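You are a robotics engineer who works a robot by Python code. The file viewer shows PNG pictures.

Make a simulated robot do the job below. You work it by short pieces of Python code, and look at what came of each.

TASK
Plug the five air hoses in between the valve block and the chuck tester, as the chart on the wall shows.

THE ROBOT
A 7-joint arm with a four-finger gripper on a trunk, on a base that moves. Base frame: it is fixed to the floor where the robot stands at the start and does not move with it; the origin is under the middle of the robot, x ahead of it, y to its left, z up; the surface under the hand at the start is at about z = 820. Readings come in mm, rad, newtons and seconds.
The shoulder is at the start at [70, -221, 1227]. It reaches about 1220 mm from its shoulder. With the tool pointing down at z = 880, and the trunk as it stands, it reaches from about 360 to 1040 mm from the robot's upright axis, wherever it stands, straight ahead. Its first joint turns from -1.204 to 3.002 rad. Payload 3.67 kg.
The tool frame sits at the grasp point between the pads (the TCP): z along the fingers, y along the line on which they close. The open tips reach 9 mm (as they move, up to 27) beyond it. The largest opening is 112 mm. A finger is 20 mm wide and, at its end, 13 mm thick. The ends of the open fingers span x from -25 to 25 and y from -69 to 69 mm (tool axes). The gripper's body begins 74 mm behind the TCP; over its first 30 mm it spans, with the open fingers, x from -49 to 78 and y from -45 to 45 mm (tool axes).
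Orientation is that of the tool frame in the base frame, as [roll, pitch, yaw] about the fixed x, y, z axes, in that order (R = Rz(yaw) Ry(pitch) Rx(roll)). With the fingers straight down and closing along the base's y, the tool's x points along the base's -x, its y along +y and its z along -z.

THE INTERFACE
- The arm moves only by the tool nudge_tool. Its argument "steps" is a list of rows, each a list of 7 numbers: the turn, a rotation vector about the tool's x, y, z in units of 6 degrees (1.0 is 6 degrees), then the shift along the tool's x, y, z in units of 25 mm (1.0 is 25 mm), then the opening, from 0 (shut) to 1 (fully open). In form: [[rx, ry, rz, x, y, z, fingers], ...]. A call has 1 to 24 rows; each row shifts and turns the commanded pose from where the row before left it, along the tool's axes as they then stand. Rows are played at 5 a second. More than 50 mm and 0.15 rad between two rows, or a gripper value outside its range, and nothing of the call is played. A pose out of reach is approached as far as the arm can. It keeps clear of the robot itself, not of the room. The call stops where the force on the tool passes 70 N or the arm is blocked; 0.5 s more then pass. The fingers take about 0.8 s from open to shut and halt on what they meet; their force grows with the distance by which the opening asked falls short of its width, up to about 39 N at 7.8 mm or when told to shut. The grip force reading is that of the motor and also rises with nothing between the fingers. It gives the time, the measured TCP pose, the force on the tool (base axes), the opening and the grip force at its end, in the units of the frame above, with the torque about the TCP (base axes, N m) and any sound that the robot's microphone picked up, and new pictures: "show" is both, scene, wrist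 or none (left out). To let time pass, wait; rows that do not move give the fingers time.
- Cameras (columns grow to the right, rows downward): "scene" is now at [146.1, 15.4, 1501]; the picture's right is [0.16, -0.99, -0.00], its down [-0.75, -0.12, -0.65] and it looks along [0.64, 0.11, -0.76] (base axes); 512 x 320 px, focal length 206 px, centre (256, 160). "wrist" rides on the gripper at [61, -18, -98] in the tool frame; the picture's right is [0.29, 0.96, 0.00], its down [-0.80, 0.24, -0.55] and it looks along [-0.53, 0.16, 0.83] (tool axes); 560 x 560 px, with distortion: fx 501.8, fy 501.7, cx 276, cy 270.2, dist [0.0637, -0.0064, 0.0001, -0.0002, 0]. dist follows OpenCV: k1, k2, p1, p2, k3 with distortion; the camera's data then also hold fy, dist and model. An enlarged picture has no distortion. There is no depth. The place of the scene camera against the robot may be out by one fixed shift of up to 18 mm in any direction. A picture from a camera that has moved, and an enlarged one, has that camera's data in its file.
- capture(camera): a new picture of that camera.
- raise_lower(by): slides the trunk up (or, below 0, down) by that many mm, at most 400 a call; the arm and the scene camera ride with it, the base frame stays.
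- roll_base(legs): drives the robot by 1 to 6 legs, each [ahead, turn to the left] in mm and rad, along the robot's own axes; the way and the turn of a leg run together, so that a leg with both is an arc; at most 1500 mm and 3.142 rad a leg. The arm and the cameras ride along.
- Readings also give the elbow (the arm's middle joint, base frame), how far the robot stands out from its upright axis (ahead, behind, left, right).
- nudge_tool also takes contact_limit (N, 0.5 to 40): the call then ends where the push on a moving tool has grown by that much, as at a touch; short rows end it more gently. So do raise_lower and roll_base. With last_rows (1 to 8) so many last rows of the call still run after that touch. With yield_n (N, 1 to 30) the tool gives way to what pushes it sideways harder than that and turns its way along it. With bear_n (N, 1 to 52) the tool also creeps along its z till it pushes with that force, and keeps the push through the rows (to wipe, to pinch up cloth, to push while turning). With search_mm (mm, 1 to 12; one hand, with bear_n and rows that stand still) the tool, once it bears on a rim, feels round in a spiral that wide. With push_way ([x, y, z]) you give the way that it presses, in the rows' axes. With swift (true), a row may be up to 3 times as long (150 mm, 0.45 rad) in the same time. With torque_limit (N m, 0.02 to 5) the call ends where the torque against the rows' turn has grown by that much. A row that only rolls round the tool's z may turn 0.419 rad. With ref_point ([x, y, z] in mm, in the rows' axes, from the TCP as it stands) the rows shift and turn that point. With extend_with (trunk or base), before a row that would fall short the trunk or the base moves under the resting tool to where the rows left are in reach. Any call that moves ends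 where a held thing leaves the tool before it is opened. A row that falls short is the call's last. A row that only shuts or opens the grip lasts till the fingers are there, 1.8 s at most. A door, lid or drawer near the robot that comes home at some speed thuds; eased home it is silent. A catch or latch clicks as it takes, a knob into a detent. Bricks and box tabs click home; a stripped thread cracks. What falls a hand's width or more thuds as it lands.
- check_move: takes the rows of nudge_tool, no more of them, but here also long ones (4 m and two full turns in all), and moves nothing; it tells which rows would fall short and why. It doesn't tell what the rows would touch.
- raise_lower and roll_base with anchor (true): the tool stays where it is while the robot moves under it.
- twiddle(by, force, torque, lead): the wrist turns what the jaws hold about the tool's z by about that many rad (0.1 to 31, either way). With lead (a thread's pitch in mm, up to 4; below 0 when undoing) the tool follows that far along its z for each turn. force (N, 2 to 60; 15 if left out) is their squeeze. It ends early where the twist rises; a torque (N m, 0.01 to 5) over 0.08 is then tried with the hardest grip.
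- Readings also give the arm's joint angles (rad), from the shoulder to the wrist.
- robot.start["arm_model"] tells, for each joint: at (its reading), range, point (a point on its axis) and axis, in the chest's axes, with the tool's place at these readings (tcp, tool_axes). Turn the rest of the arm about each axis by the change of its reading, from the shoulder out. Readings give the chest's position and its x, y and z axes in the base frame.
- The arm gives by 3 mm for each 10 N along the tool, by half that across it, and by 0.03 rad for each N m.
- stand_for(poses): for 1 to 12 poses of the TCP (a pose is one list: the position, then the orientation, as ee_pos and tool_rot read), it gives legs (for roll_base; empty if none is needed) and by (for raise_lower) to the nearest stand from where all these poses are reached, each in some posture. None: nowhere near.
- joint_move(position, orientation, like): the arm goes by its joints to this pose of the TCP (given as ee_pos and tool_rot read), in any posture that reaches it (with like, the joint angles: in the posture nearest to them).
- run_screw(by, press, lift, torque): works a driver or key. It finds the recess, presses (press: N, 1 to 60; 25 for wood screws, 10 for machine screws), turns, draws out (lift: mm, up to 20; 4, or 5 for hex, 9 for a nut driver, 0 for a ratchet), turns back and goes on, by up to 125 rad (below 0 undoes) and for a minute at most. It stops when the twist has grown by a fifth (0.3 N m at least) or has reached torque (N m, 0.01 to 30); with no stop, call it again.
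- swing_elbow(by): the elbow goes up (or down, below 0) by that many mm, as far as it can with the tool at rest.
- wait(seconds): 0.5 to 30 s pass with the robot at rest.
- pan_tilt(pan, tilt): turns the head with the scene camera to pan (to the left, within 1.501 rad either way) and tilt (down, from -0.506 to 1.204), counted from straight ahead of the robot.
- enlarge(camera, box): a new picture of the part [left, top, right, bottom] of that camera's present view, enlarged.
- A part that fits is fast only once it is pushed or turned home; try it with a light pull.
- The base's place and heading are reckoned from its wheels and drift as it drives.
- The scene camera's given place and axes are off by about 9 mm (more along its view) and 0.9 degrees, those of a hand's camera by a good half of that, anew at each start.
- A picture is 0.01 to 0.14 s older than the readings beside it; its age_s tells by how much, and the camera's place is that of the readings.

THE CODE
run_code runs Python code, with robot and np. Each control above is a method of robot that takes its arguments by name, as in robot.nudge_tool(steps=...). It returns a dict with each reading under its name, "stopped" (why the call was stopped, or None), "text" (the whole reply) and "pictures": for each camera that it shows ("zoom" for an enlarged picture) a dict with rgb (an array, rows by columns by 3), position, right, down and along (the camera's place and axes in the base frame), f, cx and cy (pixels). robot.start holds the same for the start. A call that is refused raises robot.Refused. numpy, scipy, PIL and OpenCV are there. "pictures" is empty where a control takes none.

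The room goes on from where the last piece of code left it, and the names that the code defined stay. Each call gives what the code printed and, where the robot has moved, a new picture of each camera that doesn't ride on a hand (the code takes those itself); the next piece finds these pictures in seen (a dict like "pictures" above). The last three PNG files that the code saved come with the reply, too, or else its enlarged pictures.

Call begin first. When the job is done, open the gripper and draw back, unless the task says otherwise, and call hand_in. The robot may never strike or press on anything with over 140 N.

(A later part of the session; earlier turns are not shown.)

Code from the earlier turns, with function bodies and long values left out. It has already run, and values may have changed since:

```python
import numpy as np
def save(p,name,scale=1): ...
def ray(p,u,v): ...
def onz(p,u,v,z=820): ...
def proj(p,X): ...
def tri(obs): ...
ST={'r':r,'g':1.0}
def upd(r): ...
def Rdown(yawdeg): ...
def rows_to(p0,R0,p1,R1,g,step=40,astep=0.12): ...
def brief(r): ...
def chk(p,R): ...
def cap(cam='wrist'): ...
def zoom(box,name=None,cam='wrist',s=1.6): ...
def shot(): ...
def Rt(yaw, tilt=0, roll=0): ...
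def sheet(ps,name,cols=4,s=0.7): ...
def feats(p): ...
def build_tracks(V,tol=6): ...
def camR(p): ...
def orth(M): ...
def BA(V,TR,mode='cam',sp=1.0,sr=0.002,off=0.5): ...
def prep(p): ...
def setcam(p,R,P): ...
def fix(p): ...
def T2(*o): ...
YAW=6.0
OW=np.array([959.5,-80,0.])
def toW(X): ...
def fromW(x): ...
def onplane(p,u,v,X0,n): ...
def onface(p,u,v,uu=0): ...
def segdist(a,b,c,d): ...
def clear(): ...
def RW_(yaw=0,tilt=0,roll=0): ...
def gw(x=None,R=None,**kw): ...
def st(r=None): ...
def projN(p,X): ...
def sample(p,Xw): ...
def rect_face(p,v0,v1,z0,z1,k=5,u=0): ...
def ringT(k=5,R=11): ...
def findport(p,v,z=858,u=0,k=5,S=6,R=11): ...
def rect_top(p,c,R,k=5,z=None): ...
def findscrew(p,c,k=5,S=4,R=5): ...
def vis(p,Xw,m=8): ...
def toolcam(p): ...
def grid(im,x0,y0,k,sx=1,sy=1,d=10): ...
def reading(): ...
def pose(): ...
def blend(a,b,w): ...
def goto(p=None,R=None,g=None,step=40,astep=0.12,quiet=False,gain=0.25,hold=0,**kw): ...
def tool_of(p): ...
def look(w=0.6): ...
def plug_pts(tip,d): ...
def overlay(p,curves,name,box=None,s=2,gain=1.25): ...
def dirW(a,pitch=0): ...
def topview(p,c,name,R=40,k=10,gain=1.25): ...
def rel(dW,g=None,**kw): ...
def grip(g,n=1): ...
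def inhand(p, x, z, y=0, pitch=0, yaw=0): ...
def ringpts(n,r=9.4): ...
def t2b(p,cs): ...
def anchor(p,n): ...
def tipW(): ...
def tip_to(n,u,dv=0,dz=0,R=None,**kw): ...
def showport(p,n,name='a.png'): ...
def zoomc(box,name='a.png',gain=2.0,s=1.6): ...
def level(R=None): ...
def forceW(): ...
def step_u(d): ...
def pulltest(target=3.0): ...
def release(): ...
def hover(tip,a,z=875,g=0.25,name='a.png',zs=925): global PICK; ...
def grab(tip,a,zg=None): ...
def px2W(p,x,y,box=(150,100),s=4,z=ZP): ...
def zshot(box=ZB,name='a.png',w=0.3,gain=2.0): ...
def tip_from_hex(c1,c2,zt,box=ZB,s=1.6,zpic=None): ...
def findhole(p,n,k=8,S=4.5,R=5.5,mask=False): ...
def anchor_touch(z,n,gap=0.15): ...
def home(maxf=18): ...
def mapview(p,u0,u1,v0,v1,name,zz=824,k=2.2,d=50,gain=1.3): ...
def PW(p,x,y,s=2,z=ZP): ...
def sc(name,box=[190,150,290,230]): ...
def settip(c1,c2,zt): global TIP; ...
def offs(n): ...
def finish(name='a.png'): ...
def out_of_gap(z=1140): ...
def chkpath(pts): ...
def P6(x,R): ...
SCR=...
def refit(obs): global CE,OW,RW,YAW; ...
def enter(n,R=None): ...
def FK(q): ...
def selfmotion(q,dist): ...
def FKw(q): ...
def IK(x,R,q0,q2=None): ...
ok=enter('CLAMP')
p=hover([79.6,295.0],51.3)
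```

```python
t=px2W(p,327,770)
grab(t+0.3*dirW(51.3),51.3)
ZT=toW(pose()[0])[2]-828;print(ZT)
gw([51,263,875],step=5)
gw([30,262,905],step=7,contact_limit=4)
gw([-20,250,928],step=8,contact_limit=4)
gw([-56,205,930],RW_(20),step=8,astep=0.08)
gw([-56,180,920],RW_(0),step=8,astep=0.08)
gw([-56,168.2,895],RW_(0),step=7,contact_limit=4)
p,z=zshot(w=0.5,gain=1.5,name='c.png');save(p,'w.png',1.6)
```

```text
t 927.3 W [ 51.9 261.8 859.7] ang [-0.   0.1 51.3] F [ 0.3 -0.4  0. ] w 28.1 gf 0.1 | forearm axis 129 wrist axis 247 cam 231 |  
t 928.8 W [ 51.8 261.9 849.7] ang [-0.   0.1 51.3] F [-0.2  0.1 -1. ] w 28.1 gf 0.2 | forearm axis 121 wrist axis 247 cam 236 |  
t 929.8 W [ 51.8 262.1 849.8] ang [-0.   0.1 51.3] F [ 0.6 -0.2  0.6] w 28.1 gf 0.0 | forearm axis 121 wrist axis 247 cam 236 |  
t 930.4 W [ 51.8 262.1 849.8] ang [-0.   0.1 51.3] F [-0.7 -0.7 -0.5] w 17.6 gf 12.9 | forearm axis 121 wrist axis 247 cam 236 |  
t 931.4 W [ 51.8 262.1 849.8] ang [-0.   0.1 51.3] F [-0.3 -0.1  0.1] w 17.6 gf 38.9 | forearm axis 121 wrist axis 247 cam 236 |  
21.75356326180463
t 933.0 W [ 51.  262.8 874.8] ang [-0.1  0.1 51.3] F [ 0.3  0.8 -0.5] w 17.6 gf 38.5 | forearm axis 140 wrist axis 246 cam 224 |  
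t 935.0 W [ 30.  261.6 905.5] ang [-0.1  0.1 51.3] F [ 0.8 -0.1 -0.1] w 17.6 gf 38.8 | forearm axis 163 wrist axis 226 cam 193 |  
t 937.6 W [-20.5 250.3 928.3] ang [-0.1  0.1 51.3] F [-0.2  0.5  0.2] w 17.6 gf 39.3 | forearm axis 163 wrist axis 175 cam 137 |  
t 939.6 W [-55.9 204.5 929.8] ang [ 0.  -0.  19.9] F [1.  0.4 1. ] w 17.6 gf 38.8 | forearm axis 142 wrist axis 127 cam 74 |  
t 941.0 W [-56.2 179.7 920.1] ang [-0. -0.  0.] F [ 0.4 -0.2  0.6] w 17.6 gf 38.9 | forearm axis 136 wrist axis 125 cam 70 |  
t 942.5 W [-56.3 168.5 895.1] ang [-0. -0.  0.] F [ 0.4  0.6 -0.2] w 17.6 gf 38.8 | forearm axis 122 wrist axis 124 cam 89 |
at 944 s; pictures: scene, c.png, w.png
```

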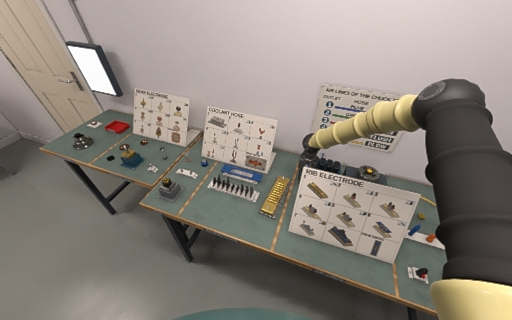

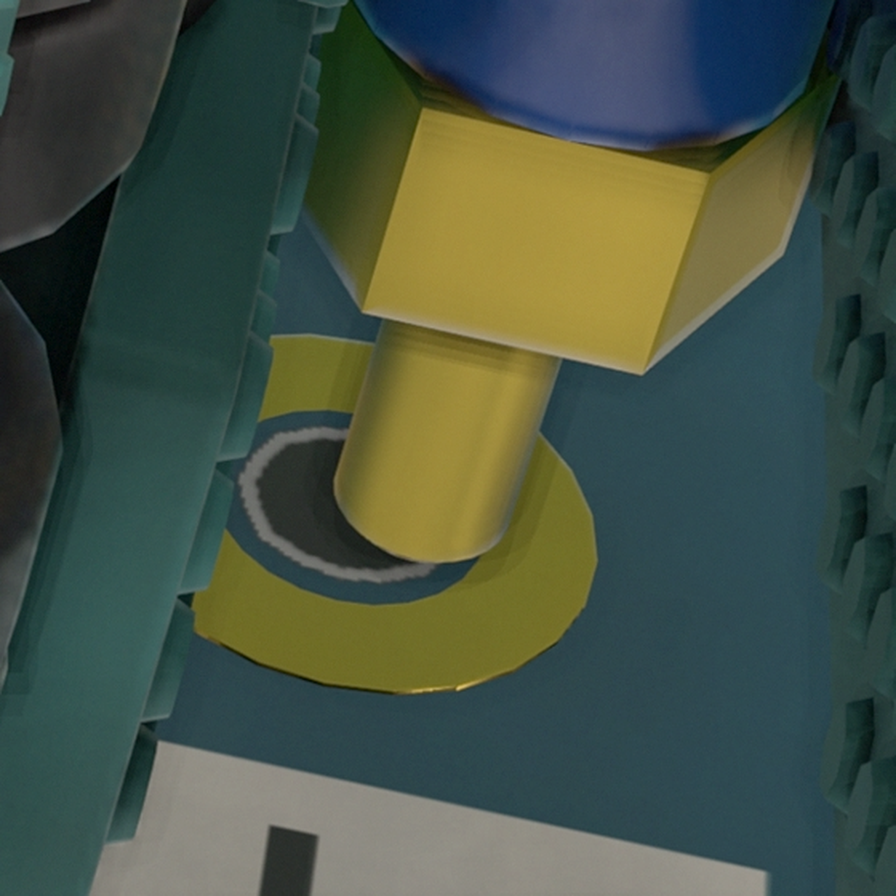

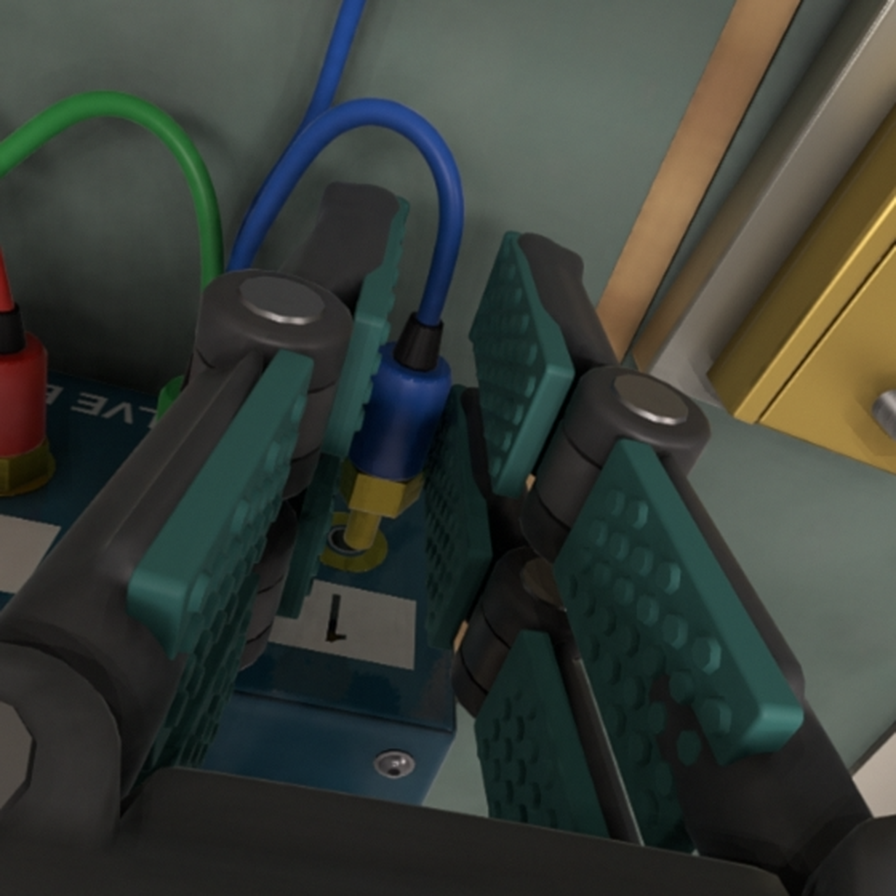

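```python
settip((362,313),(644,375),21.7)
gw([-56,188,895],RW_(0),step=5,contact_limit=3)
gw([-56,186,882],RW_(0),step=4,contact_limit=3)
p=look();save(p,'a.png',1.6)
gw([-54,168.2,882],RW_(0),step=4,contact_limit=3)
p=look();save(p,'w.png',1.6)
```

```text
TIP [-42.096   0.155  21.7  ]
t 944.8 W [-56.  187.8 895. ] ang [-0. -0.  0.] F [-0.2  0.   0. ] w 17.6 gf 38.6 | forearm axis 122 wrist axis 125 cam 89 |  
t 946.0 W [-56.  186.1 881.8] ang [-0. -0.  0.] F [-0.9 -0.1  0. ] w 17.6 gf 38.8 | forearm axis 115 wrist axis 125 cam 100 |  
t 948.5 W [-53.6 168.2 882. ] ang [ 0.1  0.  -0.1] F [ 0.4 -0.3  0. ] w 17.6 gf 39.0 | forearm axis 116 wrist axis 127 cam 101 |
at 950 s; pictures: scene, a.png, w.png
```

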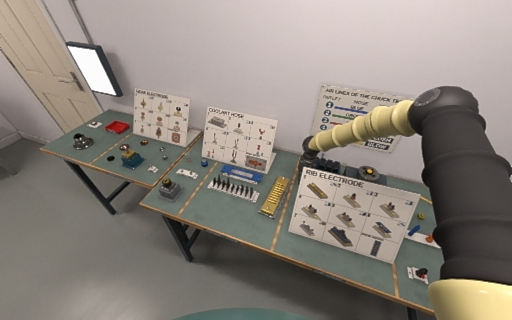

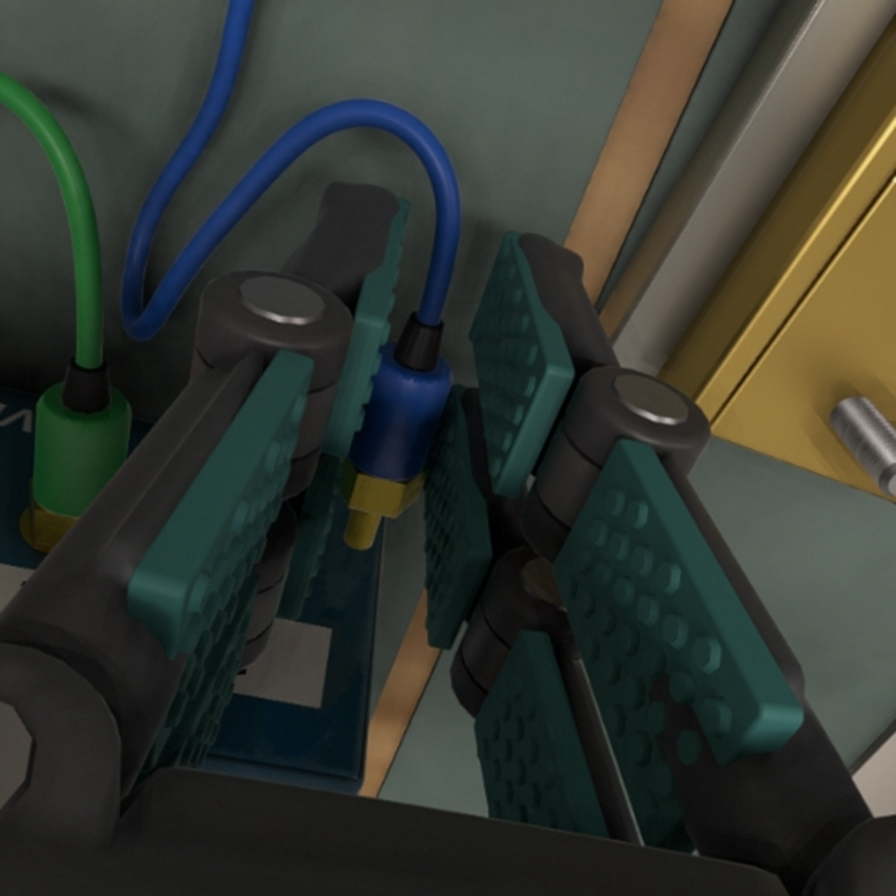

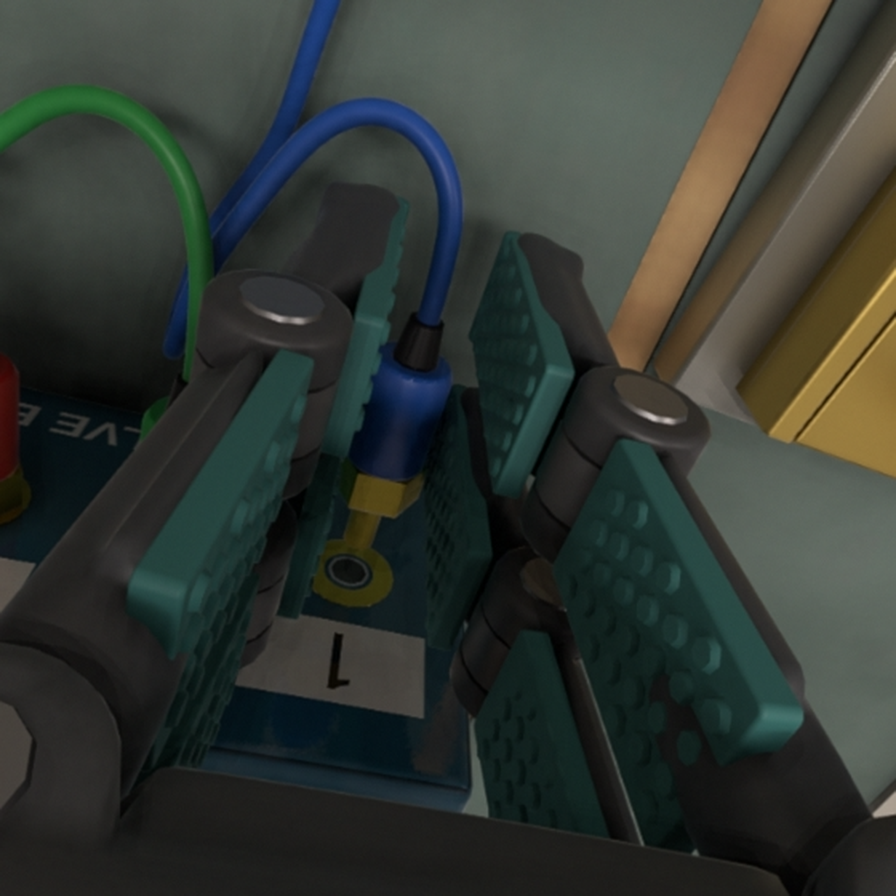

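```python
ok=enter('1');print(ok,offs('1'),forceW())
if ok: print(finish())
```

```text
t 950.1 W [-51.1 168.  881.5] ang [0. 0. 0.] F [ 0.1 -0.7  0. ] w 17.6 gf 39.0 | forearm axis 117 wrist axis 130 cam 103 |  
   tip [-8.  0.  0.]
hole offset [ 0.     0.125 -2.   ] score 0.89
t 952.1 W [-46.6 168.  881.9] ang [0. 0. 0.] F [ 0.  -0.6 -0.6] w 17.6 gf 38.8 | forearm axis 121 wrist axis 134 cam 105 |  
   tip [-3.5  0.   0.4]
hole offset [0.  0.5 1. ] score 0.83
  before [-3.65  -0.636 -0.825]
t 956.6 W [-35.1 168.1 881.9] ang [ 0.  0. -0.] F [-3.7  1.7 -1.3] w 17.6 gf 39.0 | forearm axis 128 wrist axis 146 cam 112 |  
   tip [8.  0.  0.4]
True [7.209 0.03  0.342] [-4.049  1.702 -1.19 ]
t 961.2 W [-32. 168. 882.] ang [-0.1  0.2  0.2] F [-11.7   2.4  -0.1] w 17.6 gf 39.3 | forearm axis 131 wrist axis 149 cam 114 |  
  depth 11.0 [-12.2   1.4   0.3] False
  >> heard: snap
t 963.9 W [-28.8 168.  882.1] ang [-0.1  0.3  0.2] F [-10.3   2.6   1.6] w 17.6 gf 38.8 | forearm axis 132 wrist axis 153 cam 116 |  
  depth 14.2 [-12.    1.1   1.7] True
t 965.8 W [-28.3 168.1 882.5] ang [-0.1  0.4  0.2] F [-14.9   0.4  -1.1] w 17.6 gf 38.8 | forearm axis 133 wrist axis 154 cam 116 |  
  depth 14.6 [-14.4   0.7  -1.1] True
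  back -2.0 F [-11.3   0.   -1.7]
  back -4.0 F [-6.1  0.9 -0.4]
  back -5.9 F [-1.1  3.  -1.4]
  back -6.8 F [ 3.8  3.7 -4.1]
snap True holds True
t 972.6 W [-29.9 167.6 882.2] ang [-0.1  0.   0.2] F [0.8 0.  0. ] w 23.7 gf 0.0 | forearm axis 131 wrist axis 151 cam 115 |  
t 974.1 W [-30.9 166.9 907.5] ang [-0.1  0.   0. ] F [ 0.8 -0.3 -0.7] w 23.7 gf 0.0 | forearm axis 146 wrist axis 150 cam 97 |  
True
at 974 s; pictures: scene, b.png, a.png
```

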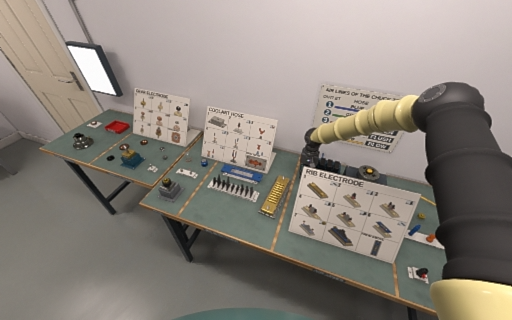

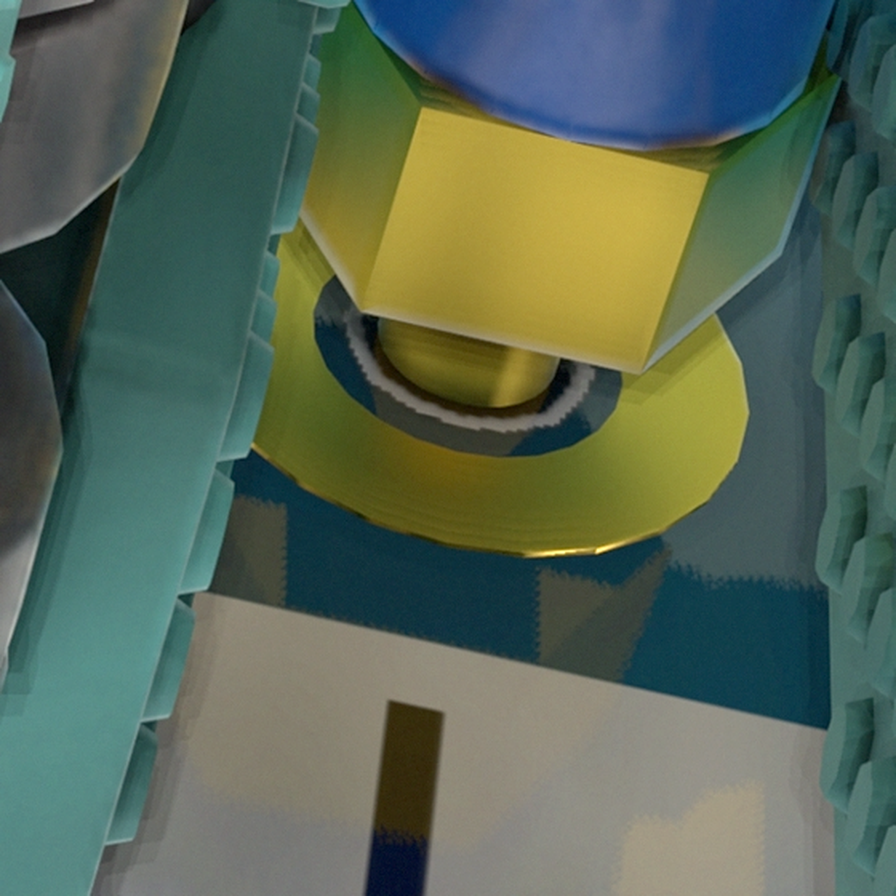

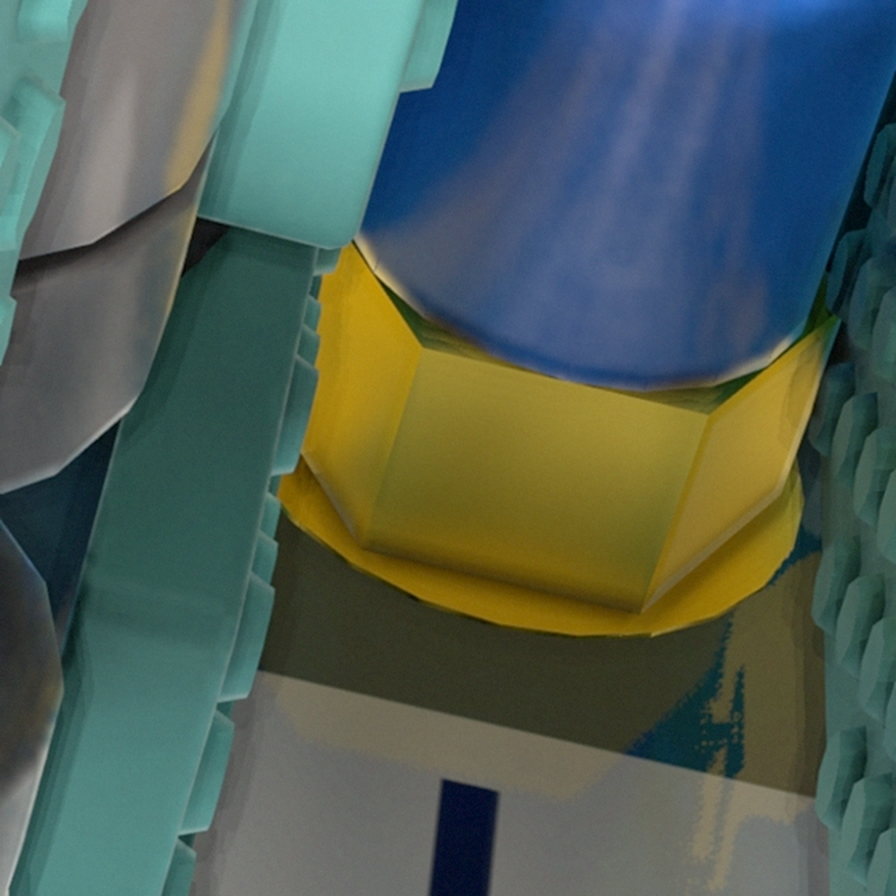

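```python
out_of_gap()
gw([-60,90,1230],RW_(-90,-10),step=30)
pg=look();save(pg,'b.png',1.6)
upd(robot.pan_tilt(pan=-0.8,tilt=0.6))
gw([0,-400,1200],RW_(-90,-10),step=35)
a_=-119;c=np.array([-27.5,-627,0])-43.3*dirW(a_)
chkpath([([c[0],c[1],1050],RW_(a_)),([c[0],c[1],849],RW_(a_)),([c[0],c[1],1100],RW_(a_)),([-40,-560,1420],RW_(a_)),([60,-300,1450],RW_(-60))])
print(ST['r']['text'])
```

```text
t 975.4 W [ -36.2  167.2 1000.4] ang [-0. -0. -0.] F [ 0.1  0.2 -0.7] w 23.7 gf 0.1 | forearm axis 201 wrist axis 144 cam 79 |  
t 976.9 W [ -36.   167.1 1139.9] ang [ 0.1 -0.  -0. ] F [ 0.4 -0.   1.6] w 111.6 gf 0.2 | forearm axis 314 wrist axis 156 cam 187 |  
t 980.2 W [ -60.1   89.6 1229.8] ang [ -0.1  10.  -90. ] F [ 0.3  0.7 -0.1] w 111.6 gf 0.0 | forearm axis 384 wrist axis 189 cam 291 |  
t 986.3 W [   1.5 -405.8 1194.5] ang [  0.   10.4 -89.7] F [-1.1  1.   0.1] w 111.6 gf 0.0 | forearm axis 419 wrist axis 263 cam 304 |  
10 every row is in reach
t: 986.3
ee_pos: [1005.2, -480.8, 1194.5]
tool_rot: [3.141, -0.182, 1.685]
force: [-1.2, 0.9, 0.1]
ft_torque: [0.03, -0.02, -0.01]
grip_width: 111.6
grasp_force: 0.0
joint angles: [2.457, 1.028, 0.101, 1.168, -0.709, -1.197, 1.534]
elbow: [543.3, -537.3, 1573.5]
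joints allow a turn about the tool's z of: [2.269, -4.712]
trunk travel left (down, up): [-835.0, 5.0]
robot x, y, heading: [7.4, -62.5, 0.46]
stands out: [787.0, 280.0, 300.0, 916.0]
chest position: [17.6, -79.2, 1388.4]
chest axes: [[0.8973, 0.4414, -0.0005], [-0.4414, 0.8972, 0.0145], [0.0068, -0.0128, 0.9999]]
head pan, tilt: [-0.801, 0.602]
at 986 s; pictures: scene, b.png
```

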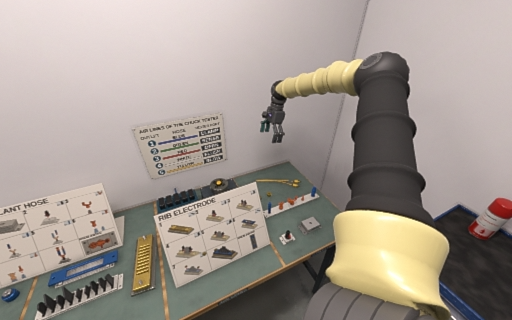

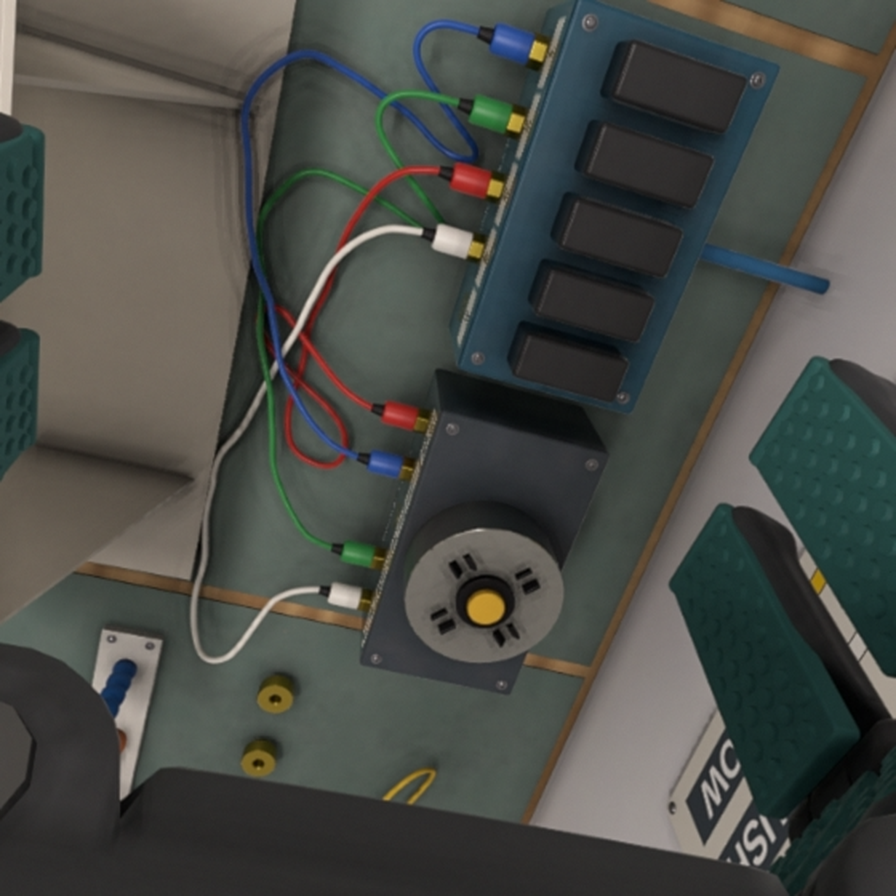

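```python
gw([-60,-100,1230],RW_(-60),step=20)
gw([-300,170,1230],RW_(-45),step=25)
print(ST['r']['chest axes'],ST['r']['elbow'],ST['r']['joint angles'])
r=upd(robot.roll_base(legs=[[140,0],[0,-0.46]]));ST['est']=reading();print(r['text']);st()
upd(robot.pan_tilt(pan=-0.45,tilt=0.6));
```

```text
t 990.7 W [ -61.4  -91.  1236.2] ang [ -0.   -0.6 -60.5] F [-0.  -0.3  0. ] w 111.6 gf 0.0 | forearm axis 391 wrist axis 191 cam 275 |  
t 994.9 W [-299.9  169.7 1229.7] ang [  0.    0.1 -45. ] F [-0.2 -0.4 -0.4] w 111.6 gf 0.0 | forearm axis 387 wrist axis 190 cam 322 |  
[[0.8973, 0.4415, -0.0004], [-0.4415, 0.8973, 0.0007], [0.0007, -0.0005, 1.0]] [517.7, -277.8, 1771.4] [2.564, 0.417, 0.415, 2.11, -0.843, -0.785, 1.965]
t: 997.9
ee_pos: [753.3, -175.2, 1229.1]
tool_rot: [3.141, -0.002, 2.004]
force: [0.8, -0.5, -0.1]
ft_torque: [0.03, -0.03, 0.03]
grip_width: 111.6
grasp_force: 0.0
joint angles: [2.56, 0.422, 0.421, 2.11, -0.852, -0.792, 1.972]
elbow: [491.9, -421.2, 1773.6]
trunk travel left (down, up): [-835.0, 5.0]
robot x, y, heading: [131.7, -1.7, -0.005]
stands out: [702.0, 280.0, 300.0, 511.0]
chest position: [132.5, -2.0, 1386.7]
chest axes: [[1.0, -0.0034, 0.0003], [0.0034, 1.0, 0.0007], [-0.0003, -0.0007, 1.0]]
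head pan, tilt: [-0.801, 0.602]
t 997.9 W [-215.6  -74.6 1229.1] ang [  0.    0.1 -71.4] F [ 0.7 -0.6 -0.1] w 111.6 gf 0.0 | forearm axis 370 wrist axis 153 cam 275 |
at 999 s; pictures: scene
```

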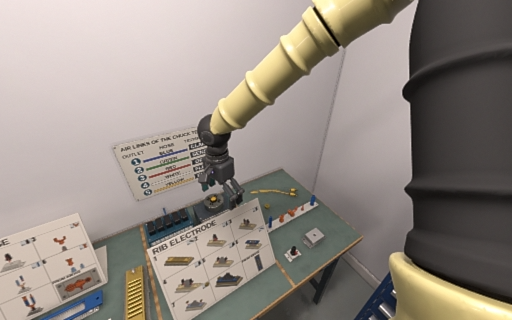

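```python
LV=[]
for x,R in [([0,130,1200],RW_(-90,-10)),([-20,-20,1200],RW_(-90,-10)),([-20,50,1180],RW_(0,-12)),([-20,-100,1180],RW_(0,-12))]:
    gw(x,R,step=35);ST['est']=None;LV.append(look())
obs=[]
for i,p in enumerate(LV):
    for n,c in SCR.items():
        if vis(p,c,15):
            X,s=findscrew(p,np.array(c,float),S=10)
            if s>0.7: obs.append((np.array(c[:2]),X[:2]))
print(len(obs));refit(obs);print(YAW,OW)
gw([0,-400,1180],RW_(-90,-10),step=30)
gw([10,-520,1050],RW_(-119),step=25)
print(ST['r']['chest axes'],ST['r']['stands out'])
p=look();save(p,'a.png',1.6)
mapview(p,-100,60,-680,-520,'b.png',k=5.5,zz=828,d=20);
```

```text
t 1002.1 W [   0.   130.  1199.3] ang [  0.  10. -90.] F [ 0.3 -0.3 -0.1] w 111.6 gf 0.1 | forearm axis 380 wrist axis 215 cam 291 |  
t 1005.3 W [ -20.2  -19.9 1200.1] ang [  0.  10. -90.] F [-0.1  0.4 -0.2] w 111.6 gf 0.0 | forearm axis 370 wrist axis 195 cam 279 |  
t 1009.5 W [ -19.9   49.2 1180.2] ang [-0.1 12.  -0. ] F [ 0.8 -0.5  0. ] w 111.6 gf 0.0 | forearm axis 373 wrist axis 186 cam 251 |  
t 1012.7 W [ -20.   -99.1 1179.8] ang [-0.1 12.   0. ] F [0.2 0.8 0.3] w 111.6 gf 0.1 | forearm axis 369 wrist axis 182 cam 249 |  
26
0.09267062392374019 [1.534 0.321] [0.689 0.3  ]
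6.354026256029802 [960.944 -77.084   0.   ]
t 1017.5 W [  -0.8 -406.2 1179. ] ang [ -0.   10.4 -90.3] F [0.1 0.9 0.1] w 111.6 gf 0.1 | forearm axis 408 wrist axis 256 cam 292 |  
t 1019.5 W [  10.9 -519.3 1050.7] ang [   0.   -0. -119.] F [ 0.2  0.1 -0.2] w 111.6 gf 0.0 | forearm axis 360 wrist axis 332 cam 297 |  
[[1.0, -0.0028, -0.0003], [0.0028, 1.0, 0.0006], [0.0003, -0.0006, 1.0]] [981.0, 280.0, 300.0, 641.0]
at 1020 s; pictures: scene, a.png, b.png
```

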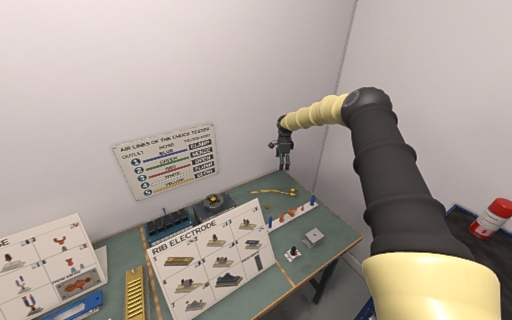

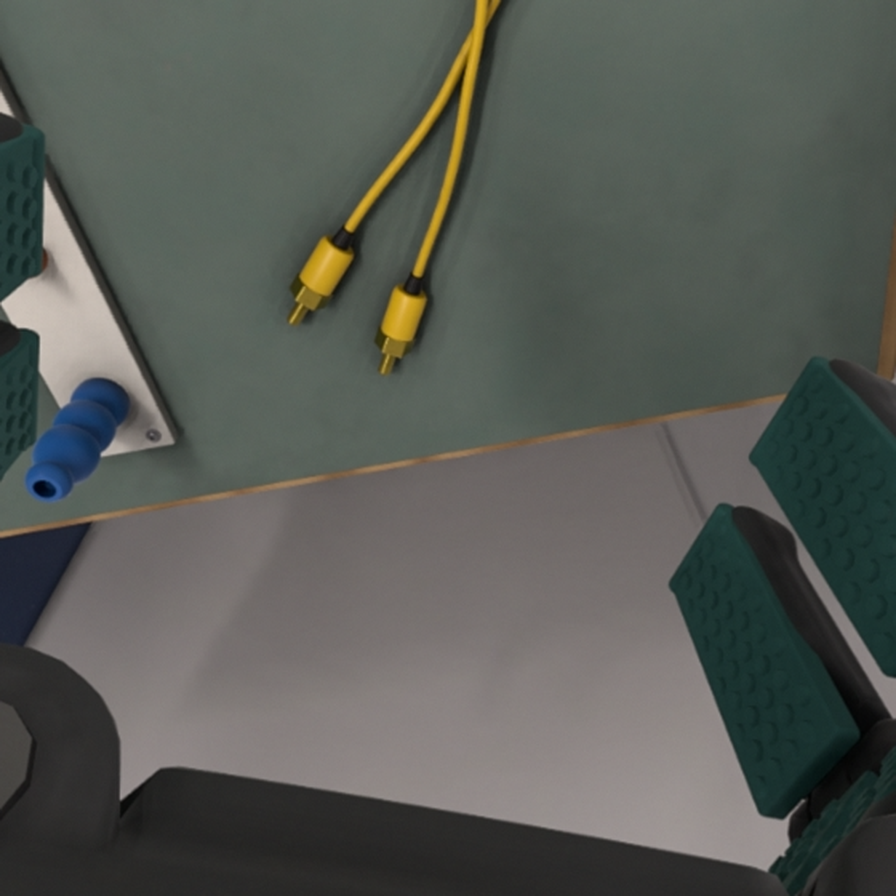

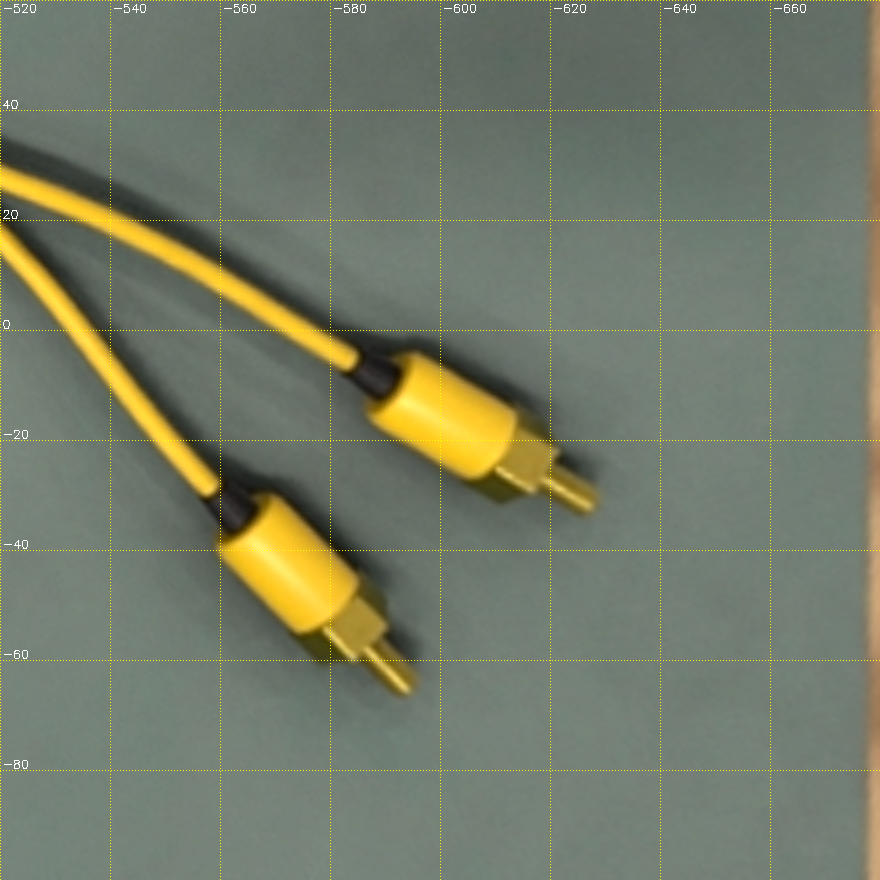

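```python
gw([-8.8,-590,1000],RW_(-120.4),g=0.225,step=20,hold=2)
p=hover([-30.4,-626.8],-120.4,g=0.225)
print(ST['r']['chest axes'],ST['r']['stands out'])
save(p,'w.png',1.6)
```

```text
t 1022.0 W [  -8.6 -589.7  999.7] ang [   0.    -0.  -120.3] F [ 0.   0.1 -0.7] w 25.5 gf 0.1 | forearm axis 363 wrist axis 384 cam 331 |  
t 1023.3 W [  -8.6 -589.3  925.3] ang [   0.    -0.  -120.3] F [-1.1 -0.1  0. ] w 25.5 gf 0.1 | forearm axis 321 wrist axis 384 cam 332 |  
t 1025.7 W [  -8.9 -589.4  875.3] ang [   0.    -0.  -120.3] F [ 0.7 -0.6  0. ] w 25.5 gf 0.1 | forearm axis 293 wrist axis 384 cam 341 |  
t 1026.7 W [  -8.8 -589.3  875.8] ang [   0.1   -0.  -120.3] F [-0.1  0.  -0.1] w 25.5 gf 0.1 | forearm axis 293 wrist axis 383 cam 341 |  
[[1.0, -0.0027, -0.0004], [0.0027, 1.0, 0.0009], [0.0004, -0.0009, 1.0]] [949.0, 280.0, 300.0, 716.0]
at 1027 s; pictures: scene, a.png, w.png
```

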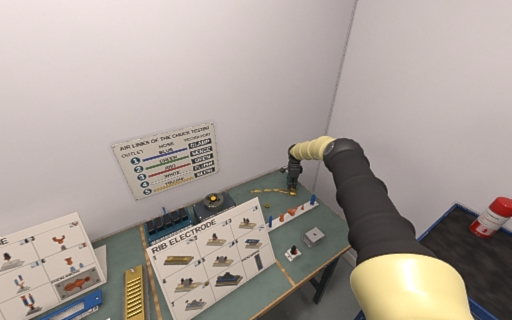

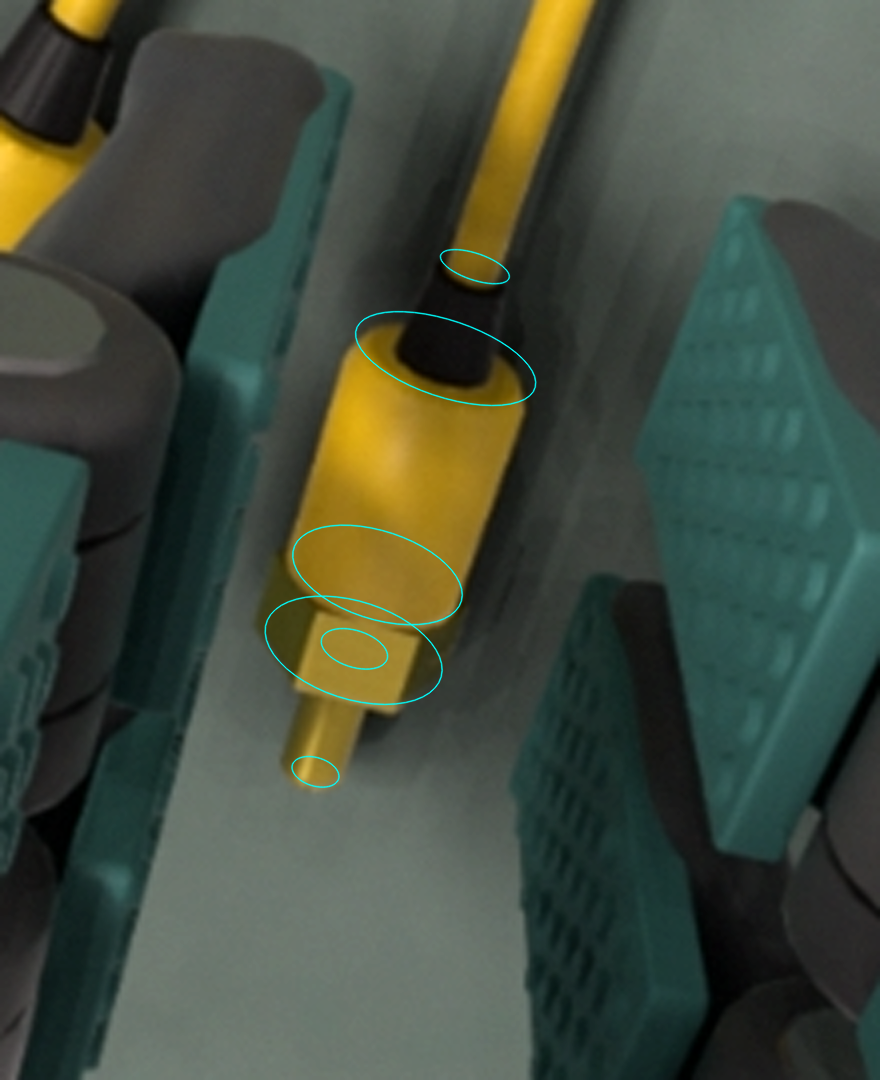

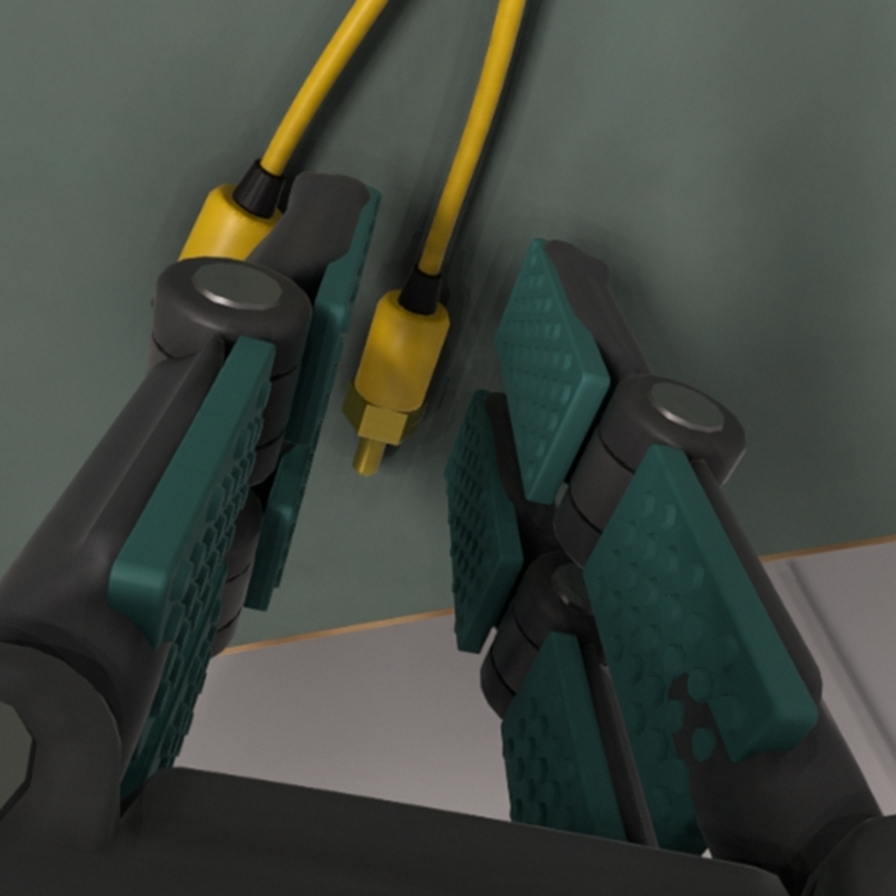

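```python
t=px2W(p,314,777)
grab(t+0.2*dirW(-120.4),-120.4)
ZT=toW(pose()[0])[2]-828;print(ZT)
x=toW(pose()[0])
gw([x[0],x[1],900],step=10)
gw([0,-570,1100],step=12)
sc('a.png',[215,120,335,210])
gw([10,-545,1300],step=10)
sc('b.png',[215,110,345,210])
gw([20,-530,1400],step=6)
gw([25,-520,1480],step=8)
robot.wait(seconds=3)
sc('c.png',[200,70,380,210]);
```

```text
t 1027.8 W [  -9.  -590.1  860. ] ang [   0.    -0.  -120.4] F [ 0.1 -0.7  1.1] w 25.5 gf 0.0 | forearm axis 282 wrist axis 384 cam 346 |  
t 1029.4 W [  -9.1 -590.2  849.6] ang [   0.    -0.  -120.5] F [-0.1 -0.4 -1. ] w 25.5 gf 0.1 | forearm axis 274 wrist axis 385 cam 350 |  
t 1030.4 W [  -9.2 -590.2  849.5] ang [   0.    -0.  -120.5] F [-1.1 -0.6  1. ] w 25.5 gf 0.1 | forearm axis 274 wrist axis 385 cam 350 |  
t 1031.0 W [  -9.2 -590.2  849.5] ang [   0.    -0.  -120.5] F [ 0.3  0.1 -0.8] w 17.4 gf 13.1 | forearm axis 275 wrist axis 385 cam 350 |  
t 1032.0 W [  -9.2 -590.2  849.5] ang [   0.    -0.  -120.5] F [ 0.7  0.6 -0.5] w 17.4 gf 38.9 | forearm axis 274 wrist axis 385 cam 350 |  
21.512048949765926
t 1033.7 W [  -9.5 -590.2  899.9] ang [  -0.    -0.  -120.5] F [-0.6 -1.  -0.2] w 17.4 gf 39.0 | forearm axis 307 wrist axis 384 cam 336 |  
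t 1037.5 W [   0.5 -570.1 1099.9] ang [  -0.    -0.  -120.5] F [-0.1  0.5 -0.2] w 17.4 gf 38.8 | forearm axis 413 wrist axis 371 cam 345 |  
t 1042.6 W [   9.6 -544.7 1299.8] ang [  -0.    -0.  -120.5] F [-0.4  0.2 -0.1] w 17.4 gf 38.5 | forearm axis 532 wrist axis 415 cam 451 |  
t 1046.9 W [  20.3 -530.3 1399.9] ang [  -0.1   -0.  -120.5] F [-0.3 -0.3 -0.1] w 17.4 gf 38.7 | forearm axis 582 wrist axis 470 cam 527 |  
t 1049.7 W [  25.3 -519.8 1480.4] ang [  -0.1   -0.  -120.5] F [ 0.6 -0.1 -1.1] w 17.4 gf 39.4 | forearm axis 609 wrist axis 524 cam 593 |
at 1053 s; pictures: scene, a.png, b.png, c.png
```

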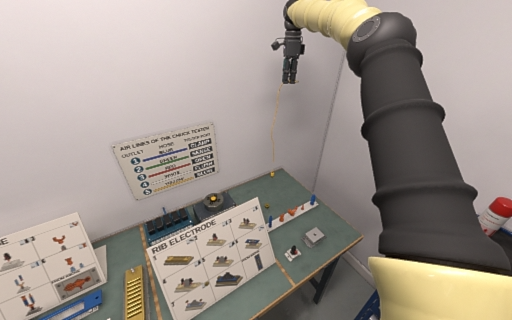

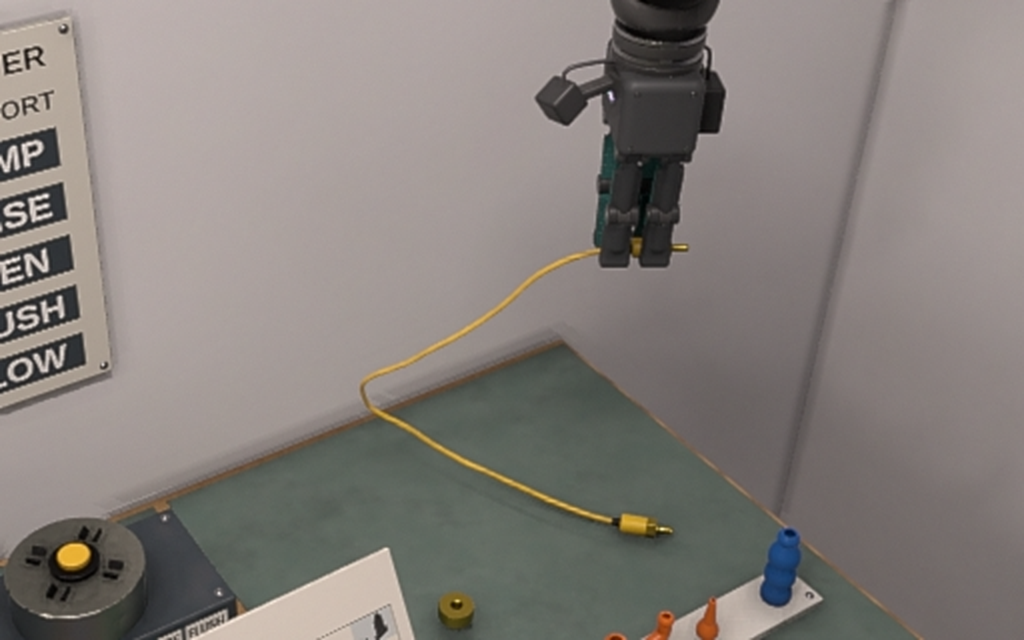

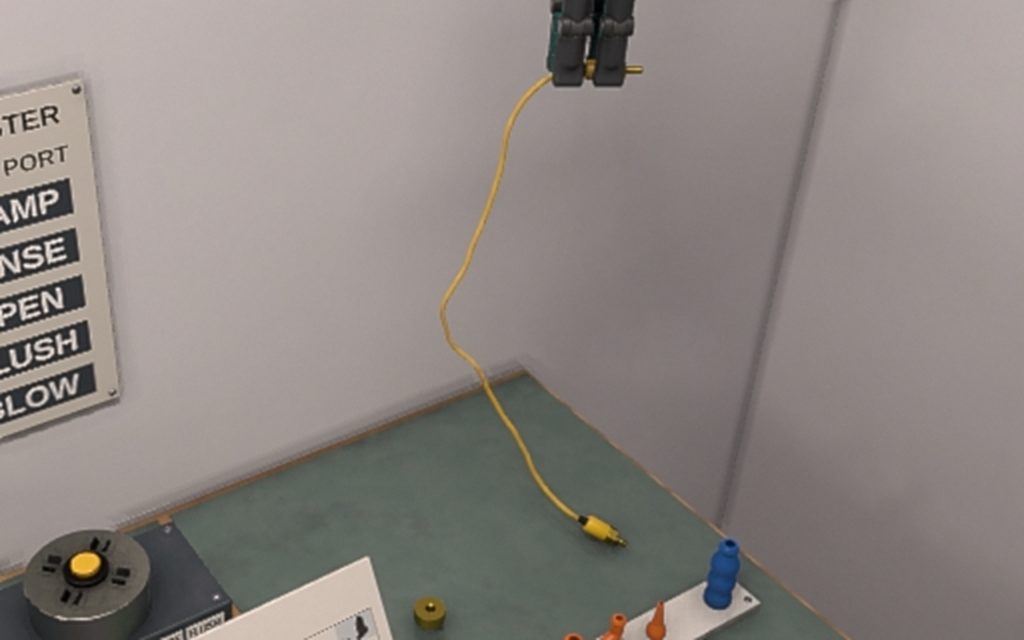

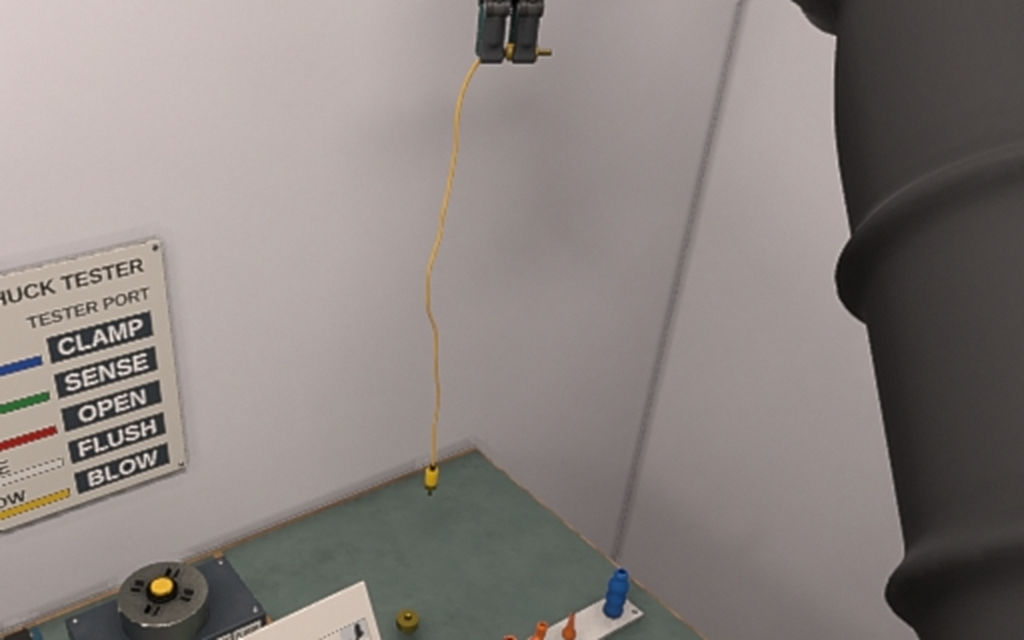

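```python
chkpath([([50,-450,1460],RW_(0)),([75,-430,1440],RW_(90)),([75,-430,1400],RW_(90)),([-60,-200,1270],RW_(90)),([-55,-128,950],RW_(90))])
gw([50,-450,1460],RW_(0),step=8,astep=0.07)
gw([75,-430,1440],RW_(90),step=8,astep=0.07)
robot.wait(seconds=4)
sc('a.png',[215,150,315,215])
gw([75,-430,1402],step=4)
gw([55,-385,1362],step=4)
gw([25,-325,1320],step=4)
sc('b.png',[215,150,315,215])
gw([-15,-255,1295],step=5)
gw([-50,-200,1250],step=5)
sc('c.png',[215,150,315,215]);
```

```text
12 every row is in reach
t 1059.7 W [  50.1 -450.  1459.7] ang [ 0.1 -0.   0. ] F [ 0.   0.9 -0.4] w 17.4 gf 39.3 | forearm axis 589 wrist axis 485 cam 564 |  
t 1064.7 W [  74.9 -429.4 1439.5] ang [-0.  0. 90.] F [-1.  -0.3 -0.6] w 17.4 gf 38.5 | forearm axis 557 wrist axis 473 cam 602 |  
t 1071.6 W [  75.  -430.6 1401.4] ang [-0.   0.1 90. ] F [-0.5  1.  -1.2] w 17.4 gf 38.2 | forearm axis 539 wrist axis 445 cam 573 |  
t 1075.3 W [  55.5 -384.5 1361.9] ang [-0.   0.1 90. ] F [-0.1 -0.1 -0.6] w 17.4 gf 39.0 | forearm axis 527 wrist axis 387 cam 513 |  
t 1079.5 W [  25.3 -324.8 1319.9] ang [-0.   0.1 90. ] F [-0.4 -0.2 -0.4] w 17.4 gf 38.6 | forearm axis 491 wrist axis 319 cam 442 |  
t 1083.2 W [ -15.  -254.6 1294.5] ang [-0.   0.1 90. ] F [0.4 0.1 0.2] w 17.4 gf 38.3 | forearm axis 457 wrist axis 263 cam 382 |  
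t 1086.7 W [ -49.7 -200.3 1249.6] ang [-0.   0.1 90. ] F [ 0.6  0.1 -1.1] w 17.4 gf 38.6 | forearm axis 407 wrist axis 207 cam 318 |
at 1087 s; pictures: scene, a.png, b.png, c.png
```

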